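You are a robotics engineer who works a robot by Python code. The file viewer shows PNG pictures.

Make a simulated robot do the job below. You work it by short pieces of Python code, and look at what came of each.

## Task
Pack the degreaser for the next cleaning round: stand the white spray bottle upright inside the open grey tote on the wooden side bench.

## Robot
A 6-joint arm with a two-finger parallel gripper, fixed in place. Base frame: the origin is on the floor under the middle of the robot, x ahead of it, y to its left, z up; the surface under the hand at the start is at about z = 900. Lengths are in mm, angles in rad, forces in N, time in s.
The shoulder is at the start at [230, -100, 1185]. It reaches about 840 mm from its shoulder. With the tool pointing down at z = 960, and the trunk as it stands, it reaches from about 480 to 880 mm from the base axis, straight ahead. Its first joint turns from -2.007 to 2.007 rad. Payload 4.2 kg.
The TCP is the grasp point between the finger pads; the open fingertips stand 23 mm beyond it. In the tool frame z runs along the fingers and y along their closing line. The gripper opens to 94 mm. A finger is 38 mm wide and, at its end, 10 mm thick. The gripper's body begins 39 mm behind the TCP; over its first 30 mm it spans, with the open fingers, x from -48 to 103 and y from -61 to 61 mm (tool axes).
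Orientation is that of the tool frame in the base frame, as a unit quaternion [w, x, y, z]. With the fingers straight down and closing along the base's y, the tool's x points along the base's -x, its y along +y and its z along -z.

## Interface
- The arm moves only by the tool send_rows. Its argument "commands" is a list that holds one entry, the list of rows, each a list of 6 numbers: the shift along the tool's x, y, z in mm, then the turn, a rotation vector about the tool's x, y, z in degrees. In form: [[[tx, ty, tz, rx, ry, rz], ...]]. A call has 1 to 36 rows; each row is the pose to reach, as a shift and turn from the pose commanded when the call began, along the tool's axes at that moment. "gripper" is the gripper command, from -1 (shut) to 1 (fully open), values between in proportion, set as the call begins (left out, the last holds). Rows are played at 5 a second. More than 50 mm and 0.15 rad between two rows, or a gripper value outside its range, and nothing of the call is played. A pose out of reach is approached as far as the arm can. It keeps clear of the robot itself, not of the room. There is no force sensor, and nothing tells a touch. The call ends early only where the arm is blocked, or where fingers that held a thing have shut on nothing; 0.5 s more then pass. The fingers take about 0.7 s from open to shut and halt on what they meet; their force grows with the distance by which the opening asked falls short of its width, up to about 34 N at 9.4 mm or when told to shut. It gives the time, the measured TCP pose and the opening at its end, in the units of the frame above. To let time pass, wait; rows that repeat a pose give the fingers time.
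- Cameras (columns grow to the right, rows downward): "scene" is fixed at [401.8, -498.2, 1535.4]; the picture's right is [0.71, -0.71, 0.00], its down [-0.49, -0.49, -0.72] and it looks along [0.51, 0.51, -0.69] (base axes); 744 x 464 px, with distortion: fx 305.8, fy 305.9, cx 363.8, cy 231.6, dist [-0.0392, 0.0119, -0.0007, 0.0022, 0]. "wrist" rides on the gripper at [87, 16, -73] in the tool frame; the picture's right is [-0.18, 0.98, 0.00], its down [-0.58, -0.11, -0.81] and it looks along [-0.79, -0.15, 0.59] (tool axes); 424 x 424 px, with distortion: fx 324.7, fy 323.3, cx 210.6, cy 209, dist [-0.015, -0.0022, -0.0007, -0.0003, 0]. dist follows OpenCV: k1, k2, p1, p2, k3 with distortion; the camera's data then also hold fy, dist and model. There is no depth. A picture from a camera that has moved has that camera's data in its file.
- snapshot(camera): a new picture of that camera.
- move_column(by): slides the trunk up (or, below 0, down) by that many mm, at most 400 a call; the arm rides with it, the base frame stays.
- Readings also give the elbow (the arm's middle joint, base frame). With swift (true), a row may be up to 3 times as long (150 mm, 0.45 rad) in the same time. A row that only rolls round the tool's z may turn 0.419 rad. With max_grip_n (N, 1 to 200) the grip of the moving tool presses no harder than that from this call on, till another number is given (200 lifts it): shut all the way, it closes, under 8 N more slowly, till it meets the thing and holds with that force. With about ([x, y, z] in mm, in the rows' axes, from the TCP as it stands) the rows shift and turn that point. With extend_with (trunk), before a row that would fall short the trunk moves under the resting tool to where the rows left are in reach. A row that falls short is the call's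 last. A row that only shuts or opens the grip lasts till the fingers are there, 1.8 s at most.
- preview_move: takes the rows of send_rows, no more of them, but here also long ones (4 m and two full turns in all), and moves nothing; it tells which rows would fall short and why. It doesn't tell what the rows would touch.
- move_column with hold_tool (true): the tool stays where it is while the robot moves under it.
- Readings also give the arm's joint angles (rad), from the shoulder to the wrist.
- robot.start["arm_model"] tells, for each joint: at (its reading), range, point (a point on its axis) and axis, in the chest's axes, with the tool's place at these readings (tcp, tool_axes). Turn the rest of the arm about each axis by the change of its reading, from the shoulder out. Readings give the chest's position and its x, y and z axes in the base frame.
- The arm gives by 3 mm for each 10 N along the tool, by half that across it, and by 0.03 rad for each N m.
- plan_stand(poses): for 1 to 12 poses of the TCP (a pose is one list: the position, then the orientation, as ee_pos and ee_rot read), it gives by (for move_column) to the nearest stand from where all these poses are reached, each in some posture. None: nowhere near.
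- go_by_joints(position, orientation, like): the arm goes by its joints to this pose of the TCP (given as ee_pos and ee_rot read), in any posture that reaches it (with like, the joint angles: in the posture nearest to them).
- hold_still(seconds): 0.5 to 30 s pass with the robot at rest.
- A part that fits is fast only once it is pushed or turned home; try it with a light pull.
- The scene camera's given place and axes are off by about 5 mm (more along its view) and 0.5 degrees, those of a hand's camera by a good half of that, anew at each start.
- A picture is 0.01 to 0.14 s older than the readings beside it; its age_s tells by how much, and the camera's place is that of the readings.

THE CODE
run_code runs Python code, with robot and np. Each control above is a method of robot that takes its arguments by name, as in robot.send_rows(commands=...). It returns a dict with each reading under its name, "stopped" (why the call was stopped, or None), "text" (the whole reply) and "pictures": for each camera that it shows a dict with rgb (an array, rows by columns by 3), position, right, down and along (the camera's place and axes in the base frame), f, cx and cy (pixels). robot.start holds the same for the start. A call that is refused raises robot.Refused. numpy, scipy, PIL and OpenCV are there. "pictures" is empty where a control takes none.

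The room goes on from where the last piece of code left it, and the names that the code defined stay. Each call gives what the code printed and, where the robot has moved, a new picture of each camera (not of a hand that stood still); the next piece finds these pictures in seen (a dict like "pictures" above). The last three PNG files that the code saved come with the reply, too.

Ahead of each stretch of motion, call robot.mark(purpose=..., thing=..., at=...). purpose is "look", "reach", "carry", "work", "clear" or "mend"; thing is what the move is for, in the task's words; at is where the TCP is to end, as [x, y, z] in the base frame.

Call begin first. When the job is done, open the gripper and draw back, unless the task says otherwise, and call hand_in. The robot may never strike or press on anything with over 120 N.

Request:
begin()

```text
The code runs in /workdir/runs/start0.
t: 0.0
ee_pos: [498.7, 337.7, 1233.5]
ee_rot: [0.0, 0.0, 1.0, 0.0]
opening: 94.2
joint angles: [-1.018, 0.525, 0.0, 1.351, 0.0, 1.265, 1.018]
elbow: [339.2, 79.4, 1469.1]
trunk travel left (down, up): [-780.0, 210.0]
chest position: [229.8, 0.4, 1185.0]
chest axes: [[1.0, 0.0002, 0.0], [-0.0002, 1.0, 0.0], [0.0, 0.0, 1.0]]
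at 0 s; pictures: scene, wrist
```

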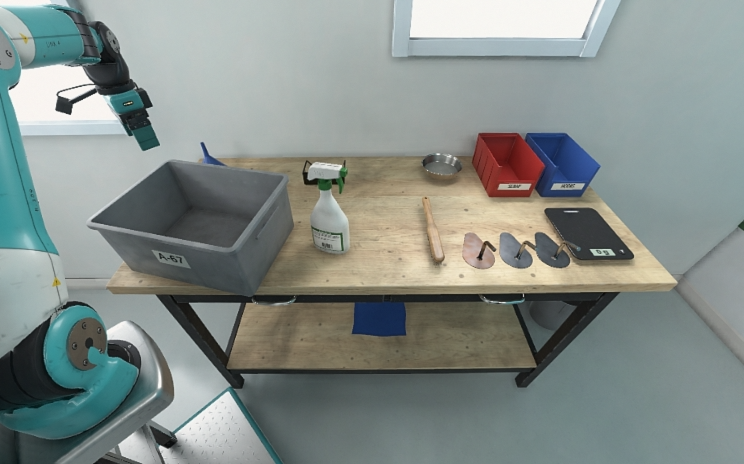

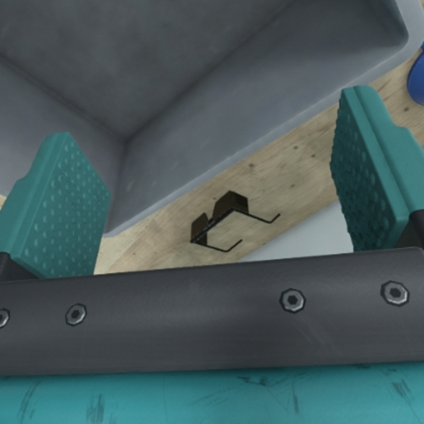

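```python
import numpy as np, cv2
from PIL import Image
s=robot.start
print(s.keys())
for k,v in s.items():
    if k!='pictures': print(k,v)
for c,p in s['pictures'].items():
    print(c,{k:v for k,v in p.items() if k!='rgb'})
im=Image.fromarray(s['pictures']['scene']['rgb'])
im.crop((280,140,380,270)).resize((900,1170),Image.LANCZOS).save('a.png')
im.crop((70,120,380,320)).resize((1395,900),Image.LANCZOS).save('b.png')
Image.fromarray(s['pictures']['wrist']['rgb']).resize((1060,1060),Image.LANCZOS).save('c.png')
```

```text
dict_keys(['stopped', 'text', 't', 'ee_pos', 'ee_rot', 'opening', 'joint angles', 'elbow', 'trunk travel left (down, up)', 'chest position', 'chest axes', 'pictures', 'arm_model'])
stopped None
text t: 0.0
ee_pos: [498.7, 337.7, 1233.5]
ee_rot: [0.0, 0.0, 1.0, 0.0]
opening: 94.2
joint angles: [-1.018, 0.525, 0.0, 1.351, 0.0, 1.265, 1.018]
elbow: [339.2, 79.4, 1469.1]
trunk travel left (down, up): [-780.0, 210.0]
chest position: [229.8, 0.4, 1185.0]
chest axes: [[1.0, 0.0002, 0.0], [-0.0002, 1.0, 0.0], [0.0, 0.0, 1.0]]
t 0.0
ee_pos [498.7, 337.7, 1233.5]
ee_rot [0.0, 0.0, 1.0, 0.0]
opening 94.2
joint angles [-1.018, 0.525, 0.0, 1.351, 0.0, 1.265, 1.018]
elbow [339.2, 79.4, 1469.1]
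trunk travel left (down, up) [-780.0, 210.0]
chest position [229.8, 0.4, 1185.0]
chest axes [[1.0, 0.0002, 0.0], [-0.0002, 1.0, 0.0], [0.0, 0.0, 1.0]]
arm_model {'at': [-1.01788, 0.52534, 0.0, 1.35141, 0.0, 1.26484, 1.01753], 'range': [[-1.95477, 1.95477], [-0.31416, 2.70526], [0.0, 0.0], [0.03491, 2.56563], [-1.46608, 1.46608], [-2.00713, 2.00713], [-3.00197, 3.00197]], 'point': [[0.0, -100.0, -99.9], [-0.1, -100.0, 0.1], [27.6, -55.2, 90.9], [108.6, 76.1, 284.4], [231.7, 275.5, 248.7], [269.8, 337.2, 225.8], [269.8, 337.2, 155.8]], 'axis': [[0.0, 0.0, -1.0], [-0.851, 0.5252, 0.0], [0.0, 0.0, 0.0], [-0.851, 0.5252, 0.0], [-0.1581, -0.2563, -0.9536], [-0.8509, 0.5253, -0.0001], [0.0001, 0.0, -1.0]], 'slides': [False, False, False, False, False, False, False], 'tcp': [269.8, 337.2, 48.8], 'tool_axes': [[-1.0, -0.0003, -0.0001], [-0.0003, 1.0, 0.0], [0.0001, 0.0, -1.0]]}
scene {'position': array([ 401.8, -498.2, 1535.4]), 'right': array([ 0.7066, -0.7077,  0.    ]), 'down': array([-0.4877, -0.487 , -0.7245]), 'along': array([ 0.5127,  0.5119, -0.6892]), 'f': 305.8, 'cx': 363.8, 'cy': 231.6, 'fy': 305.9, 'dist': array([-0.0392,  0.0119, -0.0007,  0.0022,  0.    ]), 'model': 'radial', 'age_s': 0.031}
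wrist {'position': array([ 411.6,  354. , 1306.5]), 'right': array([ 1.844e-01,  9.829e-01, -7.000e-04]), 'down': array([ 0.581 , -0.1083,  0.8067]), 'along': array([ 0.7928, -0.1491, -0.591 ]), 'f': 324.7, 'cx': 210.6, 'cy': 209.0, 'fy': 323.3, 'dist': array([-0.015 , -0.0022, -0.0007, -0.0003,  0.    ]), 'model': 'radial', 'age_s': 0.031}
at 0 s; pictures: a.png, b.png, c.png
```

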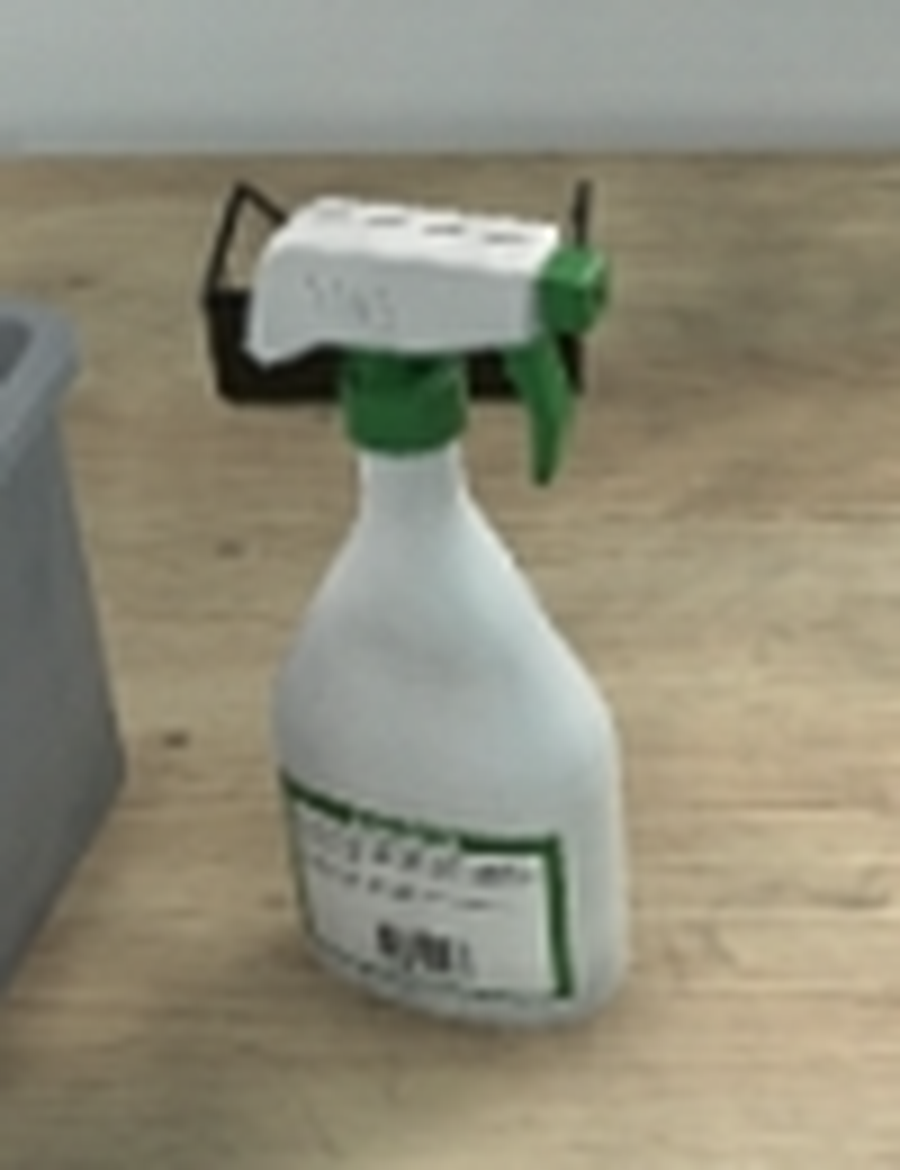

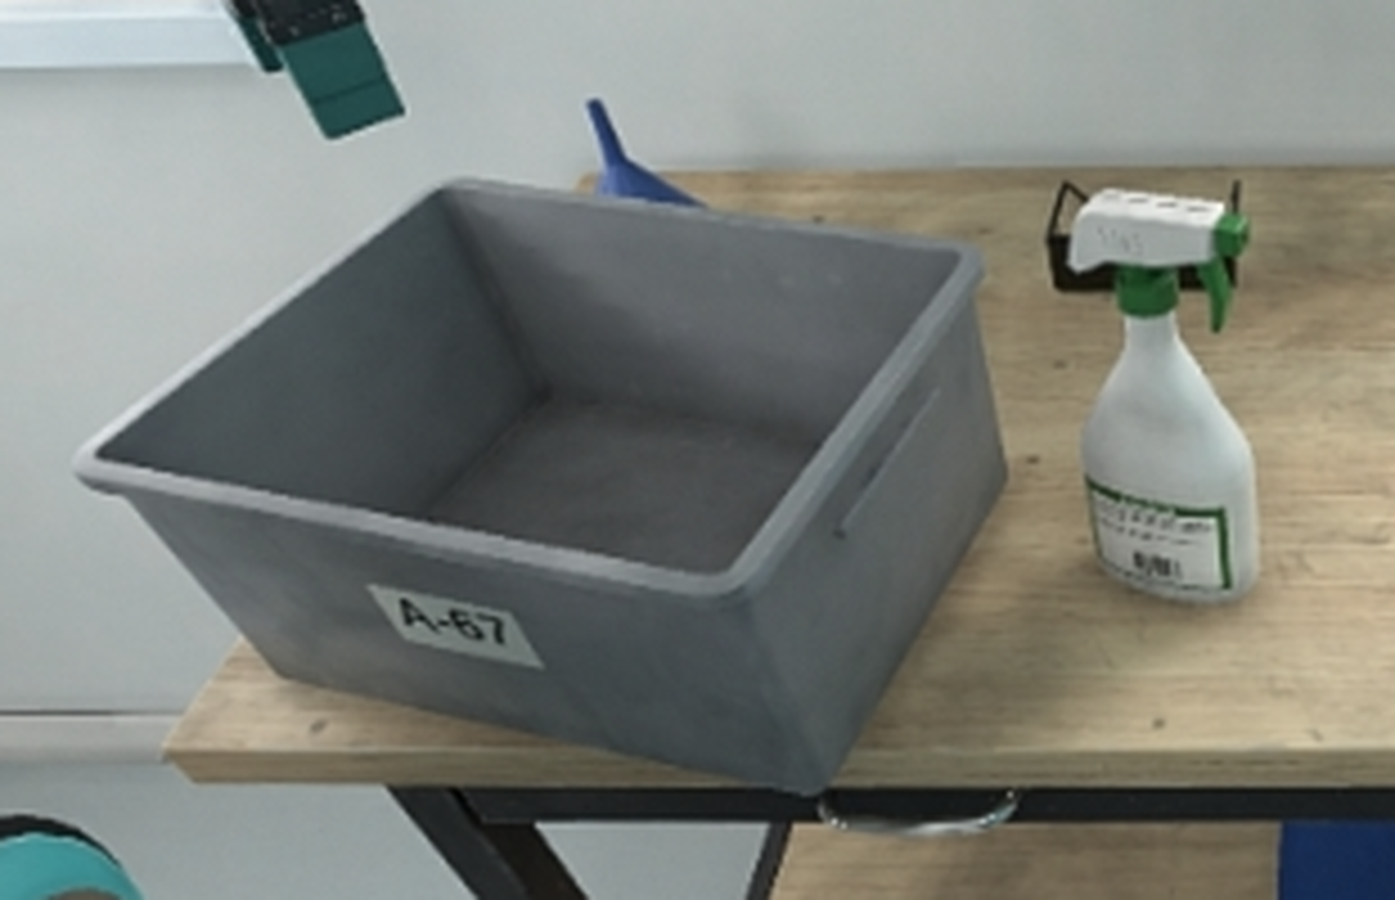

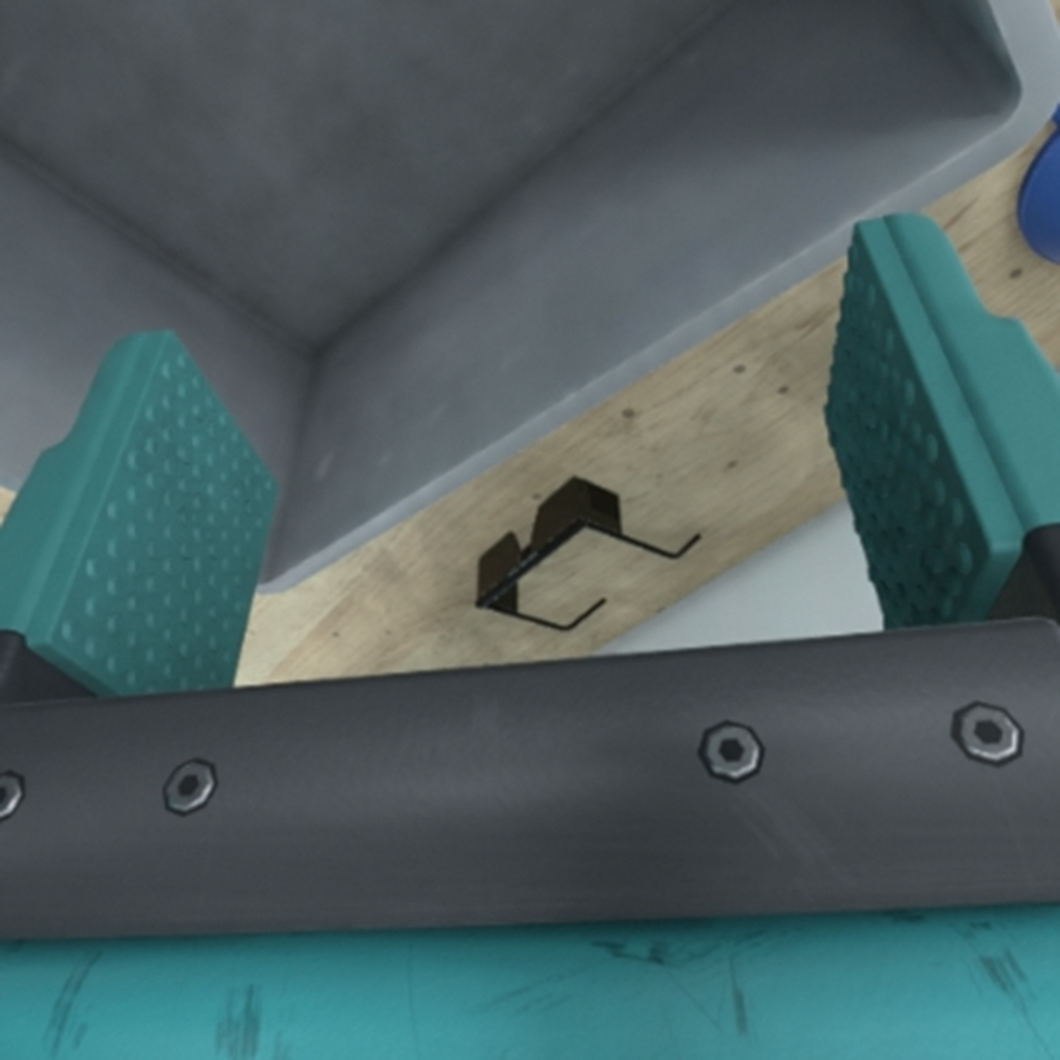

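```python
from scipy.spatial.transform import Rotation as Rot
from scipy.optimize import least_squares
np.set_printoptions(precision=1,suppress=True)
def K(c): return np.array([[c['f'],0,c['cx']],[0,c['fy'],c['cy']],[0,0,1.]])
def Rc(c): return np.array([c['right'],c['down'],c['along']],float)
def ray(c,u,v):
    p=cv2.undistortPoints(np.array([[[u,v]]],float),K(c),np.array(c['dist'],float))[0,0]
    d=Rc(c).T@np.array([p[0],p[1],1]); return np.array(c['position'],float),d/np.linalg.norm(d)
def onz(c,u,v,z):
    o,d=ray(c,u,v); return o+d*(z-o[2])/d[2]
def proj(c,P):
    P=np.atleast_2d(np.array(P,float)); q=(P-np.array(c['position']))@Rc(c).T
    return cv2.projectPoints(q,np.zeros(3),np.zeros(3),K(c),np.array(c['dist'],float))[0][:,0]
def tri(*rs):
    A=np.zeros((3,3));b=np.zeros(3)
    for o,d in rs:
        M=np.eye(3)-np.outer(d,d);A+=M;b+=M@o
    p=np.linalg.solve(A,b)
    return p,[round(float(np.linalg.norm(np.cross(p-o,d))),1) for o,d in rs]
S0=s['pictures']['scene'];W0=s['pictures']['wrist']
fa=lambda x,y:(280+x/9-.5,140+y/9-.5)
fb=lambda x,y:(70+x/4.5-.5,120+y/4.5-.5)
fc=lambda x,y:(x/2.5-.5,y/2.5-.5)
print('rim far right inner',tri(ray(S0,*fb(962,254)),ray(W0,*fc(272,578))))
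print('rim far left inner',tri(ray(S0,*fb(445,188)),ray(W0,*fc(1020,102))))
print('knot',onz(S0,*fb(818,218),900),[onz(W0,*fc(*p),900) for p in [(628,413),(740,370),(783,389),(1016,273)]])
print('floor corner far left',onz(S0,*fb(548,393),905),'far right',onz(W0,*fc(314,350),905))
for p in [(280,675),(815,797),(1008,478)]: print('bottom',onz(S0,*fb(*p),900))
for z in (1050,1070,1090):
    print(z,[onz(S0,*fb(*p),z) for p in [(95,456),(445,188),(962,254),(728,574)]])
print('bench',[onz(S0,*p,900) for p in [(107,286),(678,283),(199,158),(570,156)]])
print('bottle base',[onz(S0,*fa(*p),900) for p in [(310,965),(400,1010),(480,1027),(560,1030),(625,985)]])
for z in (1100,1130,1150,1170): print(z,[onz(S0,*fa(*p),z) for p in [(305,222),(548,250),(405,400)]])
```

```text
rim far right inner (array([ 744.5,  153.2, 1075.5]), [0.2, 0.2])
rim far left inner (array([ 549.9,  471.8, 1071.9]), [0.1, 0.1])
knot [818.7 538.7 900. ] [array([838. , 346.6, 900. ]), array([810.3, 424.4, 900. ]), array([833.8, 454.1, 900. ]), array([760.2, 585.6, 900. ])]
floor corner far left [549.6 459.9 905. ] far right [736.8 151.8 905. ]
bottom [320.9 315.6 900. ]
bottom [510.1   7.3 900. ]
bottom [739.7 145.9 900. ]
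1050 [array([ 313.1,  366.3, 1050. ]), array([ 556.8,  517.3, 1050. ]), array([ 763.3,  189. , 1050. ]), array([ 521. ,   34.4, 1050. ])]
1070 [array([ 316.8,  330.7, 1070. ]), array([ 550.4,  475.5, 1070. ]), array([ 748.4,  160.7, 1070. ]), array([ 516.1,   12.4, 1070. ])]
1090 [array([ 320.4,  295.1, 1090. ]), array([ 544. ,  433.7, 1090. ]), array([ 733.5,  132.4, 1090. ]), array([ 511.2,   -9.5, 1090. ])]
bench [array([256.4, 301.7, 900. ]), array([1315.1, -744.8,  900. ]), array([705.1, 764.3, 900. ]), array([1799.5, -309.8,  900. ])]
bottle base [array([728.7,  30.6, 900. ]), array([736.6,  -4.8, 900. ]), array([749.7, -28. , 900. ]), array([766.5, -46.6, 900. ]), array([793.9, -46.9, 900. ])]
1100 [array([ 816.3,  108.2, 1100. ]), array([ 857.1,   44.5, 1100. ]), array([ 778.,   15., 1100.])]
1130 [array([ 787.7,   66.4, 1130. ]), array([ 825.8,    7.1, 1130. ]), array([ 752.1,  -20.4, 1130. ])]
1150 [array([ 768.7,   38.6, 1150. ]), array([ 804.9,  -17.8, 1150. ]), array([ 734.8,  -43.9, 1150. ])]
1170 [array([ 749.6,   10.7, 1170. ]), array([ 783.9,  -42.7, 1170. ]), array([ 717.5,  -67.5, 1170. ])]
at 0 s; pictures: none, as the robot has not moved
```

```python
def Rq(q): return Rot.from_quat([q[1],q[2],q[3],q[0]])
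def qR(R): 
    q=R.as_quat(); return [float(q[3]),float(q[0]),float(q[1]),float(q[2])]
R0=Rq([0,0,1,0])
def Ryaw(d): return Rot.from_euler('z',d,degrees=True)*R0
def row(p0,Ra,p,Rb):
    return [float(x) for x in np.r_[Ra.inv().apply(np.array(p,float)-p0),(Ra.inv()*Rb).as_rotvec(degrees=True)]]
Rg=Ryaw(-57)
P=[[770,15,1225],[775,10,1130],[775,10,1345],[545,230,1345],[545,230,1135],[545,230,1260]]
print(robot.plan_stand(poses=[p+qR(Rg) for p in P])['text'])
p0=np.array(s['ee_pos'])
print(robot.preview_move(commands=[[row(p0,R0,p,Rg) for p in P]])['text'])
# bottle axis from silhouettes
for nm,l,r in [('collar',(342,400),(467,400)),('neck',(361,480),(463,480)),('shoulder',(272,715),(618,745))]:
    o,d=ray(S0,*fa(*((np.array(l)+r)/2)))
    for D in (620,630,640):
        t=D/np.linalg.norm(d[:2]);c=o+t*d
        print(nm,D,c,np.linalg.norm(onz(S0,*fa(*l),c[2])-onz(S0,*fa(*r),c[2])).round(1))
```

```text
by: 200.0
every row is in reach
collar 620 [ 768.2    1.9 1111.2] 33.6
collar 630 [ 774.1   10.  1104.3] 34.1
collar 640 [ 780.    18.1 1097.5] 34.7
neck 620 [ 768.     2.1 1084.8] 28.1
neck 630 [ 773.9   10.1 1077.5] 28.5
neck 640 [ 779.8   18.2 1070.2] 29.0
shoulder 620 [769.6   0.9 992.9] 105.2
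shoulder 630 [775.5   9.  984.2] 106.9
shoulder 640 [781.4  17.  975.4] 108.6
at 0 s; pictures: scene, wrist
```

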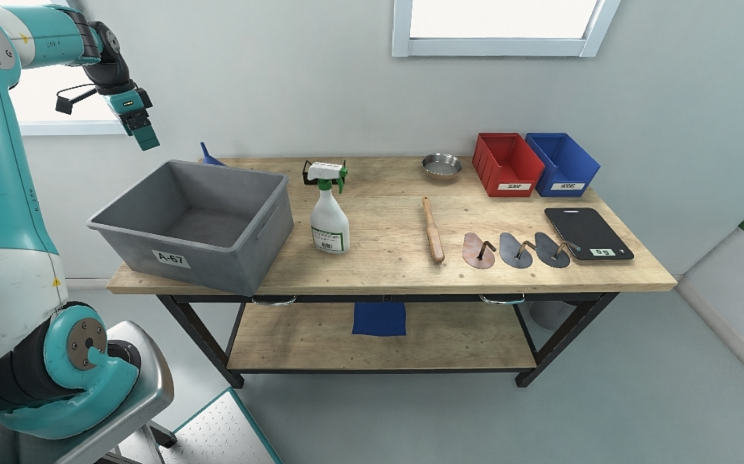

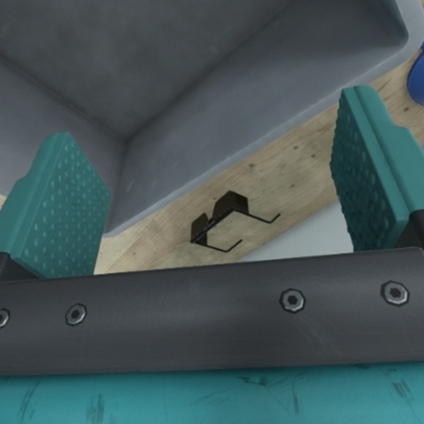

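```python
M=s['arm_model'];at=np.array(M['at']);rng=np.array(M['range'])
def fk(q,chest=(229.8,0.4,1185)):
    p=np.array(M['tcp'],float);R=Rot.from_matrix(np.array(M['tool_axes']).T)
    for i in range(6,-1,-1):
        a=np.array(M['axis'][i]);
        if np.linalg.norm(a)<.5: continue
        r=Rot.from_rotvec(a/np.linalg.norm(a)*(q[i]-at[i]));c=np.array(M['point'][i])
        p=r.apply(p-c)+c;R=r*R
    return p+np.array(chest),R
def ik(p,R,q0=at,dz=0):
    def f(q):
        a,b=fk(q,(229.8,.4,1185+dz));return np.r_[a-p,200*(b*R.inv()).as_rotvec(),q[2]]
    r=least_squares(f,q0);return r.x,np.linalg.norm(r.fun)
for dz in (0,100,200):
    print(dz)
    for p in P:
        q,e=ik(np.array(p),Rg,dz=dz);print(p,[round(float(x),2) for x in q],round(e,1))
for p in P: print(p,robot.plan_stand(poses=[p+qR(Rg)])['text'])
```

```text
0
[770, 15, 1225] [-0.21, 0.66, -0.0, 1.15, -0.0, 1.33, 1.2] 0.0
[775, 10, 1130] [-0.2, 0.75, 0.0, 1.3, -0.0, 1.09, 1.19] 0.0
[775, 10, 1345] [-0.2, 0.73, 0.0, 0.63, 0.0, 1.78, 1.19] 0.0
[545, 230, 1345] [-0.81, 0.32, -0.0, 1.32, -0.0, 1.51, 1.8] 0.0
[545, 230, 1135] [-0.81, 0.48, -0.0, 1.78, -0.0, 0.89, 1.8] 0.0
[545, 230, 1260] [-0.81, 0.34, -0.0, 1.56, -0.0, 1.24, 1.8] 0.0
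100
[770, 15, 1225] [-0.21, 0.74, 0.0, 1.33, -0.0, 1.07, 1.2] 0.0
[775, 10, 1130] [-0.2, 0.89, -0.0, 1.38, -0.0, 0.88, 1.19] 0.0
[775, 10, 1345] [-0.2, 0.66, -0.0, 1.08, -0.0, 1.4, 1.19] 0.0
[545, 230, 1345] [-0.81, 0.35, 0.0, 1.6, -0.0, 1.2, 1.8] 0.0
[545, 230, 1135] [-0.81, 0.66, 0.0, 1.85, -0.0, 0.64, 1.8] 0.0
[545, 230, 1260] [-0.81, 0.44, -0.0, 1.75, -0.0, 0.96, 1.8] 0.0
200
[770, 15, 1225] [-0.21, 0.89, -0.0, 1.4, -0.0, 0.86, 1.2] 0.0
[775, 10, 1130] [-0.2, 1.08, 0.0, 1.35, -0.0, 0.71, 1.19] 0.0
[775, 10, 1345] [-0.2, 0.73, 0.0, 1.28, -0.0, 1.13, 1.19] 0.0
[545, 230, 1345] [-0.81, 0.46, 0.0, 1.77, -0.0, 0.91, 1.8] 0.0
[545, 230, 1135] [-0.81, 0.88, 0.0, 1.83, -0.0, 0.43, 1.8] 0.0
[545, 230, 1260] [-0.81, 0.61, 0.0, 1.84, -0.0, 0.7, 1.8] 0.0
[770, 15, 1225] by: 200.0
[775, 10, 1130] by: 100.0
[775, 10, 1345] by: 200.0
[545, 230, 1345] by: 100.0
[545, 230, 1135] by: 0.0
[545, 230, 1260] by: 0.0
at 0 s; pictures: scene, wrist
```

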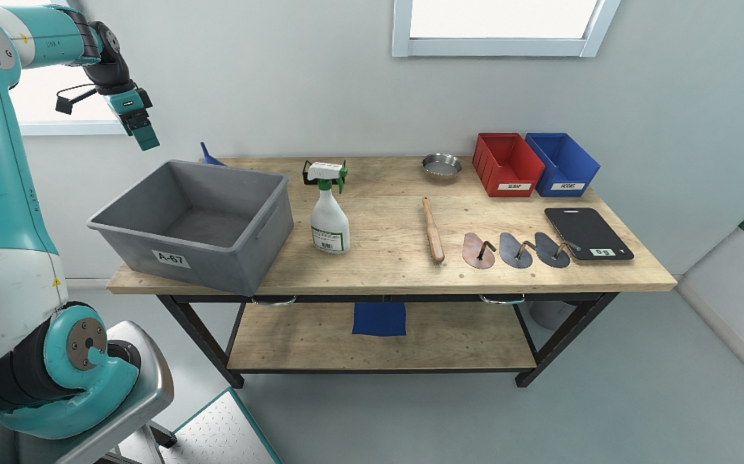

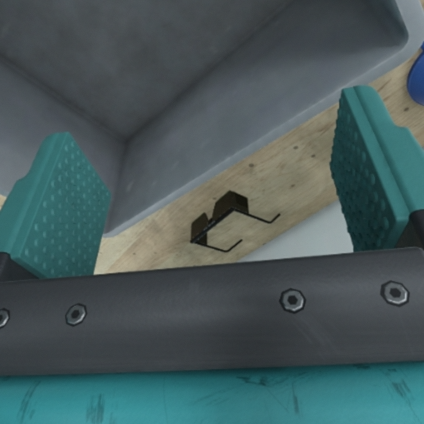

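```python
from scipy.spatial.transform import Slerp
cmd_p=np.array(s['ee_pos'],float);cmd_R=R0
def send(poses,**kw):
    global cmd_p,cmd_R
    rows=[row(cmd_p,cmd_R,p,R) for p,R in poses]
    r=robot.send_rows(commands=[rows],**kw)
    cmd_p,cmd_R=np.array(poses[-1][0],float),poses[-1][1]
    print(r['text']);return r
def ease(t): return t*t*(3-2*t)
def line(p,R,n):
    sl=Slerp([0,1],Rot.concatenate([cmd_R,R]))
    return [(cmd_p+(np.array(p)-cmd_p)*ease(i/n),sl(ease(i/n))) for i in range(1,n+1)]
pre=[751,48,1215]
robot.mark(purpose='reach',thing='white spray bottle',at=pre)
r=send(line(pre,Rg,15))
W1=robot.snapshot(camera='wrist')['pictures']['wrist'];S1=robot.snapshot(camera='scene')['pictures']['scene']
Image.fromarray(W1['rgb']).resize((1060,1060),Image.LANCZOS).save('c.png')
Image.fromarray(S1['rgb']).crop((250,60,400,270)).resize((900,1260),Image.LANCZOS).save('a.png')
```

```text
t: 3.5
ee_pos: [753.1, 46.6, 1215.8]
ee_rot: [-0.002, 0.478, 0.879, 0.001]
opening: 94.2
joint angles: [-0.269, 0.627, 0.0, 1.236, -0.012, 1.279, 1.278]
elbow: [457.4, -35.4, 1447.3]
joints allow a turn about the tool's z of: [1.745, -4.189]
trunk travel left (down, up): [-780.0, 210.0]
chest position: [229.8, 0.3, 1185.0]
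chest axes: [[1.0, 0.0, 0.0], [0.0, 1.0, 0.0], [0.0, 0.0, 1.0]]
at 4 s; pictures: scene, wrist, c.png, a.png
```

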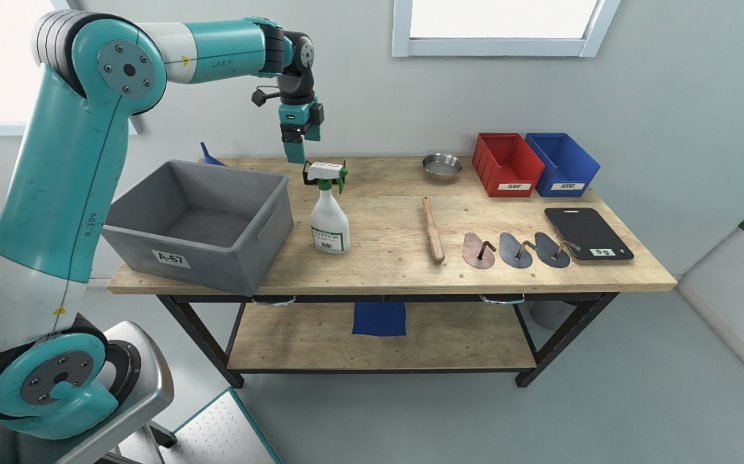

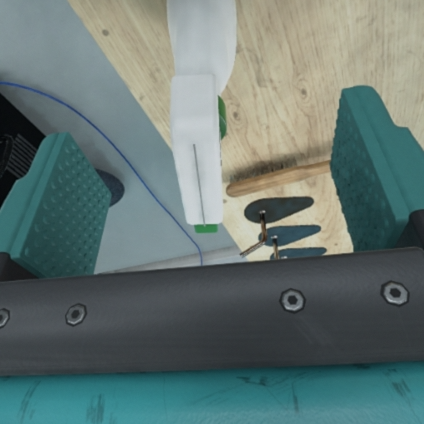

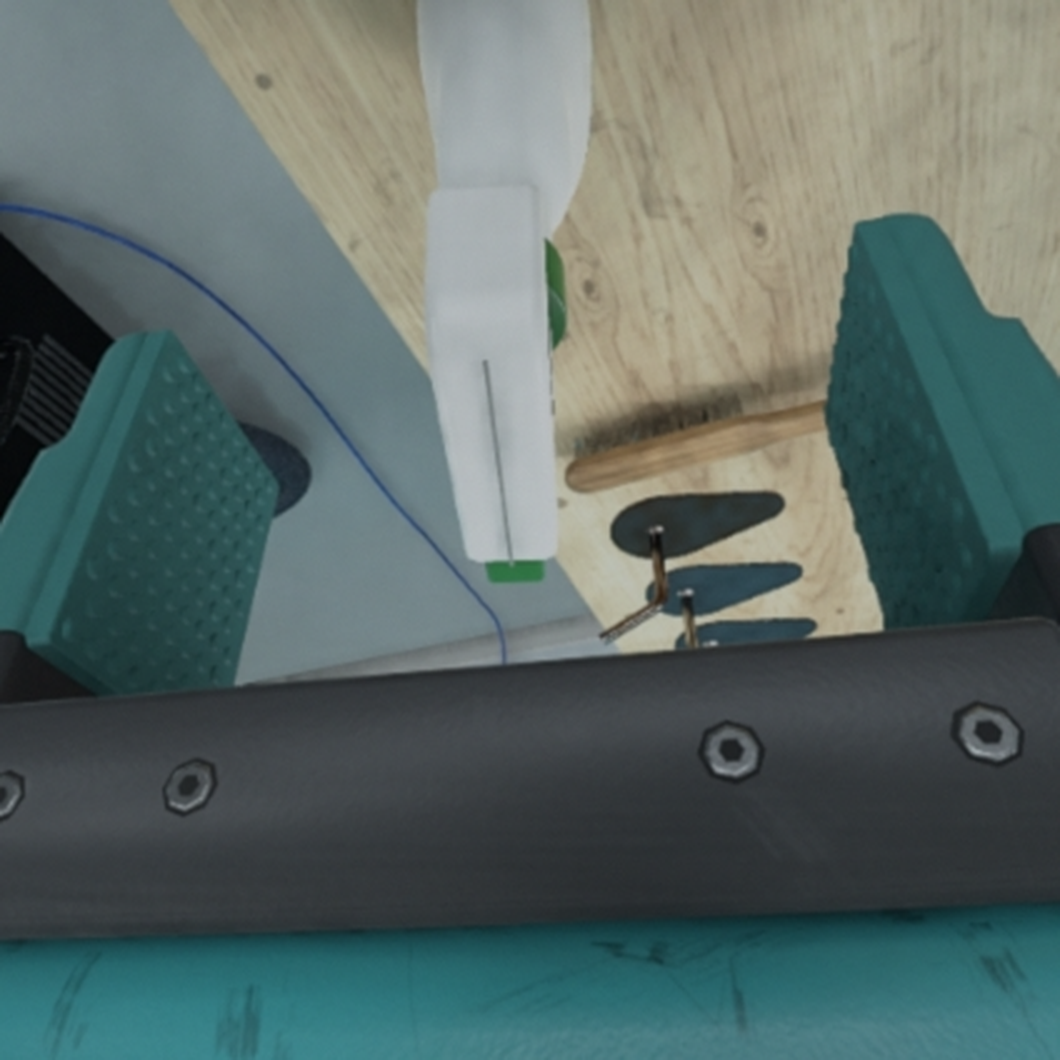

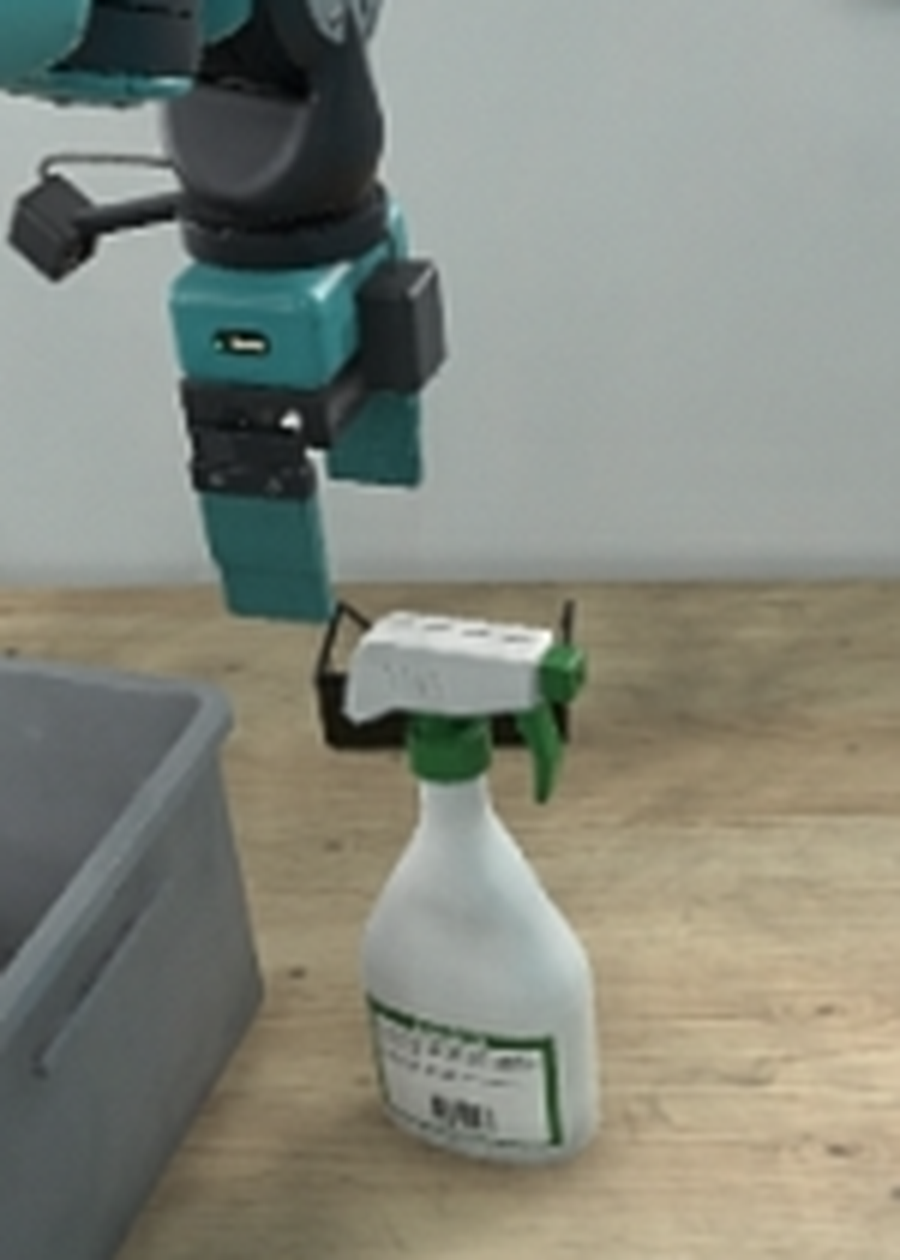

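```python
pairs={'seam rear':((316,213),(485,360)),'seam front':((545,241),(511,562)),
'front near':((535,258),(468,559)),'front far':((559,227),(556,557)),
'tail near':((265,365),(432,190)),'nozzle top front':((597,264),(516,581))}
T={}
for k,(a,b) in pairs.items():
    T[k],e=tri(ray(S0,*fa(*a)),ray(W1,*fc(*b)));print(k,T[k],e)
d=T['seam front']-T['seam rear'];print('yaw',np.degrees(np.arctan2(d[1],d[0])))
for z in (1150,1155,1160):
    a=onz(W1,*fc(485,360),z);b=onz(W1,*fc(511,562),z);d=b-a
    print(z,a,b,np.degrees(np.arctan2(d[1],d[0])),np.linalg.norm(onz(W1,*fc(466,555),z)-onz(W1,*fc(557,555),z)))
# midplane
a=T['seam rear'];u=T['seam front']-a;u[2]=0;u/=np.linalg.norm(u);n=np.array([-u[1],u[0],0])
def onplane(c,uv,off=0):
    o,d=ray(c,*uv);t=((a+off*n-o)@n)/(d@n);return o+t*d
for k,p,off in [('collar',(405,400),0),('neck',(412,480),0),('shoulder',(445,730),0),('collar top near',(400,385),-16),('collar bottom near',(405,455),-16),('head bottom near',(400,352),-13),('head top near',(400,250),-13),('trigger top rear',(505,355),-6),('trigger tip',(543,485),0),('base near',(450,1023),-28)]:
    q=onplane(S0,fa(*p),off);print(k,q,round((q-a)@u,1))
# check scene cam against fingertips
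Rm=Rq(r['ee_rot']);pm=np.array(r['ee_pos'])
for t in [(19,-57,23),(-19,-57,23),(19,47,23),(-19,47,23)]:
    uv=proj(S1,pm+Rm.apply(t))[0];print(t,(uv+.5-[250,60])*6, (proj(W1,pm+Rm.apply(t))[0]+.5)*2.5)
print((proj(W1,pm+Rm.apply((19,-47,23)))[0]+.5)*2.5,(proj(W1,pm+Rm.apply((-19,-47,23)))[0]+.5)*2.5)
print(W1['position'],robot.snapshot(camera='wrist')['text'])
```

```text
seam rear [ 756.1   19.  1164.3] [2.8, 2.8]
seam front [ 784.  -40. 1170.] [1.5, 1.5]
front near [ 774.8  -44.9 1169.9] [3.2, 3.2]
front far [ 794.2  -34.7 1168.2] [0.6, 0.6]
tail near [ 739.2   26.6 1123.1] [2.6, 2.6]
nozzle top front [ 790.2  -52.7 1166.6] [1.1, 1.1]
yaw -64.65317230083328
1150 [ 757.3    8.5 1150. ] [ 793.   -66.3 1150. ] -64.52300941167238 27.767329845325555
1155 [ 756.    12.8 1155. ] [ 790.3  -59.3 1155. ] -64.52300941167238 26.772797974074628
1160 [ 754.6   17.1 1160. ] [ 787.6  -52.4 1160. ] -64.52300941167225 25.7782661028237
collar [ 765.8   -1.6 1114.1] 22.7
neck [ 765.7   -1.2 1087.7] 22.3
shoulder [766.6  -3.1 997.3] 24.5
collar top near [ 754.7  -15.3 1130.9] 30.4
collar bottom near [ 754.3  -14.7 1108.7] 29.7
head bottom near [ 757.1  -13.5 1139. ] 29.8
head top near [ 758.4  -16.2 1169.7] 32.7
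trigger top rear [ 774.7  -34.3 1139.5] 56.1
trigger tip [ 782.5  -36.6 1095.7] 61.5
base near [743.8 -20.5 900.5] 30.5
(19, -57, 23) [220.3 608.1] [139.7 327.4]
(-19, -57, 23) [319.7 619.6] [252.7 482.7]
(19, 47, 23) [321.5 476. ] [855.9 214.9]
(-19, 47, 23) [411.8 485.2] [825.7 412.2]
[200.4 317.7] [302.6 476.5]
[ 718.7  128.7 1289.6] taken
at 4 s; pictures: none, as the robot has not moved
```

```python
W1c=dict(W1);W1c['position']=np.array(W1['position'])+Rm.apply((0,2.5,0))
fa2=lambda x,y:(fa(x,y)[0]-1.4,fa(x,y)[1]-.65)
for k,(pa,pb) in pairs.items():
    T[k],e=tri(ray(S0,*fa2(*pa)),ray(W1c,*fc(*pb)));print(k,T[k],e)
u=np.array([np.cos(np.radians(-64.5)),np.sin(np.radians(-64.5)),0]);n=np.array([-u[1],u[0],0])
a=(T['seam rear']+T['seam front'])/2
neck=onplane(S0,fa2(405,400));print('neck',neck,'head bottom',onplane(S0,fa2(400,352),-12.5),'collar top',onplane(S0,fa2(400,385),-16))
g=neck+1.5*u;g[2]=1158
print(g)
assert np.linalg.norm(g[:2]-[767,0])<8
Rg=Ryaw(-64.5)
sl=Slerp([0,1],Rot.concatenate([cmd_R,Rg]));c0=cmd_p.copy();c1=np.array([g[0],g[1],1205]);N=8
poses=[]
for i in range(1,N+1):
    t=ease(i/N);poses.append(((1-t)**2*c0+2*t*(1-t)*c1+t*t*g,sl(min(1,t*1.4))))
robot.mark(purpose='reach',thing='white spray bottle',at=[float(x) for x in g])
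r=send(poses,gripper=0.35)
W2=robot.snapshot(camera='wrist')['pictures']['wrist'];S2=robot.snapshot(camera='scene')['pictures']['scene']
Image.fromarray(W2['rgb']).resize((1060,1060),Image.LANCZOS).save('c.png')
Image.fromarray(S2['rgb']).crop((280,140,380,270)).resize((900,1170),Image.LANCZOS).save('a.png')
```

```text
seam rear [ 756.4   22.4 1165.6] [1.3, 1.3]
seam front [ 784.4  -36.1 1170.9] [0.4, 0.4]
front near [ 775.2  -41.  1170.7] [2.0, 2.0]
front far [ 794.4  -30.9 1169.2] [0.5, 0.5]
tail near [ 739.5   29.6 1124.4] [0.8, 0.8]
nozzle top front [ 790.5  -48.8 1167.5] [0.1, 0.1]
neck [ 765.5    3.3 1113.7] head bottom [ 757.2   -8.2 1138.3] collar top [ 754.4  -10.5 1130.5]
[ 766.1    2.  1158. ]
t: 5.6
ee_pos: [767.4, -0.3, 1157.9]
ee_rot: [0.001, 0.534, 0.846, 0.002]
opening: 62.9
joint angles: [-0.187, 0.684, 0.0, 1.323, 0.003, 1.131, 1.307]
elbow: [475.9, -53.9, 1434.3]
joints allow a turn about the tool's z of: [1.571, -4.189]
trunk travel left (down, up): [-780.0, 210.0]
chest position: [229.8, 0.2, 1184.9]
chest axes: [[1.0, 0.0, -0.0001], [0.0, 1.0, 0.0], [0.0001, 0.0, 1.0]]
at 6 s; pictures: scene, wrist, c.png, a.png
```

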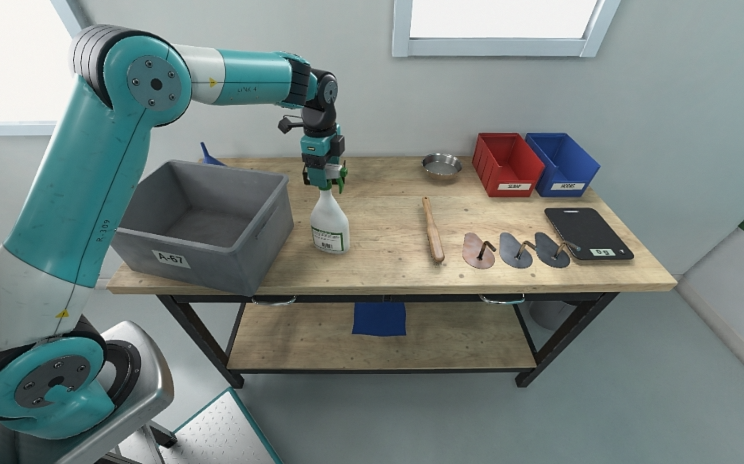

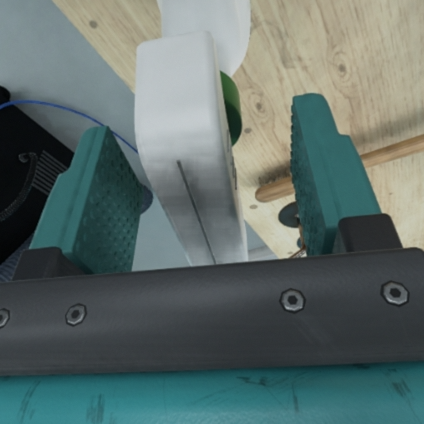

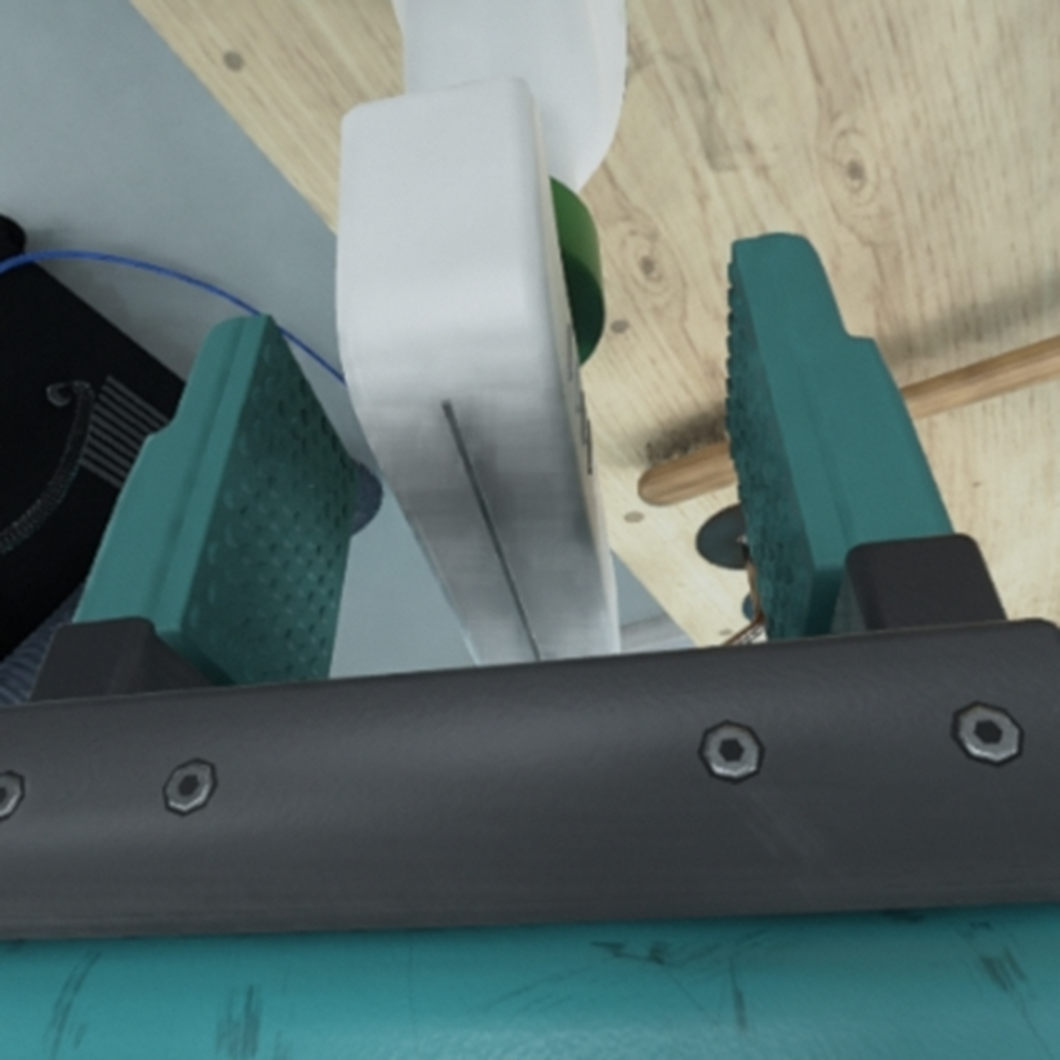

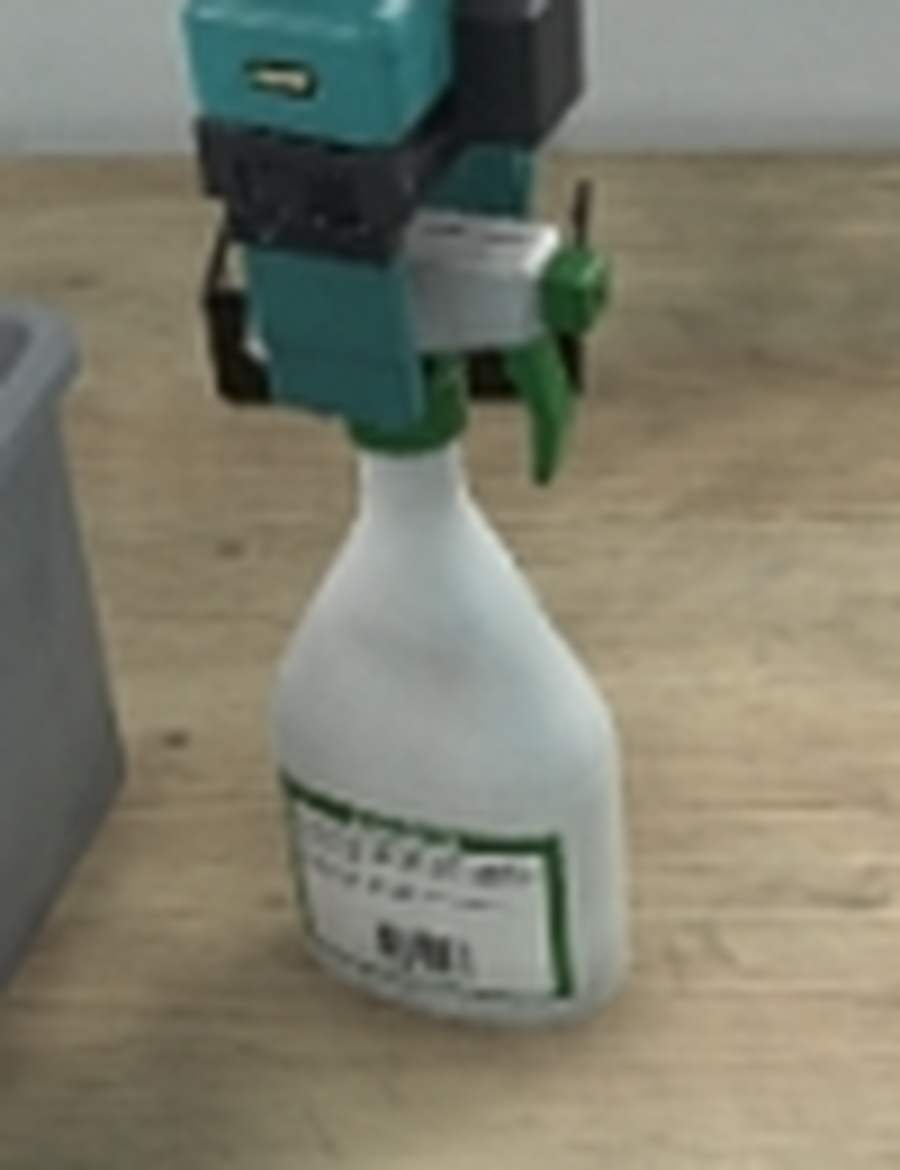

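```python
Rm2=Rq(r['ee_rot']);pm2=np.array(r['ee_pos'])
sr,e=tri(ray(W1,*fc(485,360)),ray(W2,*fc(447,402)));print('seam rear',sr,e,Rm2.inv().apply(sr-pm2))
ys=[]
for p in [(447,402),(538,657)]:
    q=Rm2.inv().apply(onz(W2,*fc(*p),1168)-pm2);ys.append(q[1]);print('seam',q)
fy=[]
for p in [(270,316),(733,241)]:
    q=Rm2.inv().apply(onz(W2,*fc(*p),pm2[2]-23)-pm2);fy.append(q[1]);print('tip',q)
off=np.mean(ys)-np.mean(fy);print('off',off)
if abs(off)<2.5:
    r=send([(cmd_p,cmd_R)],gripper=-1)
    W3=robot.snapshot(camera='wrist')['pictures']['wrist'];S3=robot.snapshot(camera='scene')['pictures']['scene'];r3=r
    Image.fromarray(W3['rgb']).resize((1060,1060),Image.LANCZOS).save('c.png')
    Image.fromarray(S3['rgb']).crop((280,140,380,270)).resize((900,1170),Image.LANCZOS).save('a.png')
```

```text
seam rear [ 750.9   28.8 1173.8] [0.2, 0.2] [ 33.4  -2.3 -15.9]
seam [ 27.5  -4.2 -10.1]
seam [-35.2  -5.  -10.1]
tip [ 18.  -36.1  22.8]
tip [18.4 31.7 23.1]
off -2.3880251829068477
t: 6.2
ee_pos: [767.2, -0.5, 1157.6]
ee_rot: [0.0, 0.533, 0.846, -0.001]
opening: 23.7
joint angles: [-0.187, 0.686, 0.0, 1.321, 0.003, 1.136, 1.306]
elbow: [475.9, -53.9, 1434.3]
joints allow a turn about the tool's z of: [1.571, -4.189]
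trunk travel left (down, up): [-780.0, 210.0]
chest position: [229.7, 0.3, 1185.0]
chest axes: [[1.0, 0.0, 0.0], [0.0, 1.0, 0.0], [0.0, 0.0, 1.0]]
at 6 s; pictures: scene, wrist, c.png, a.png
```

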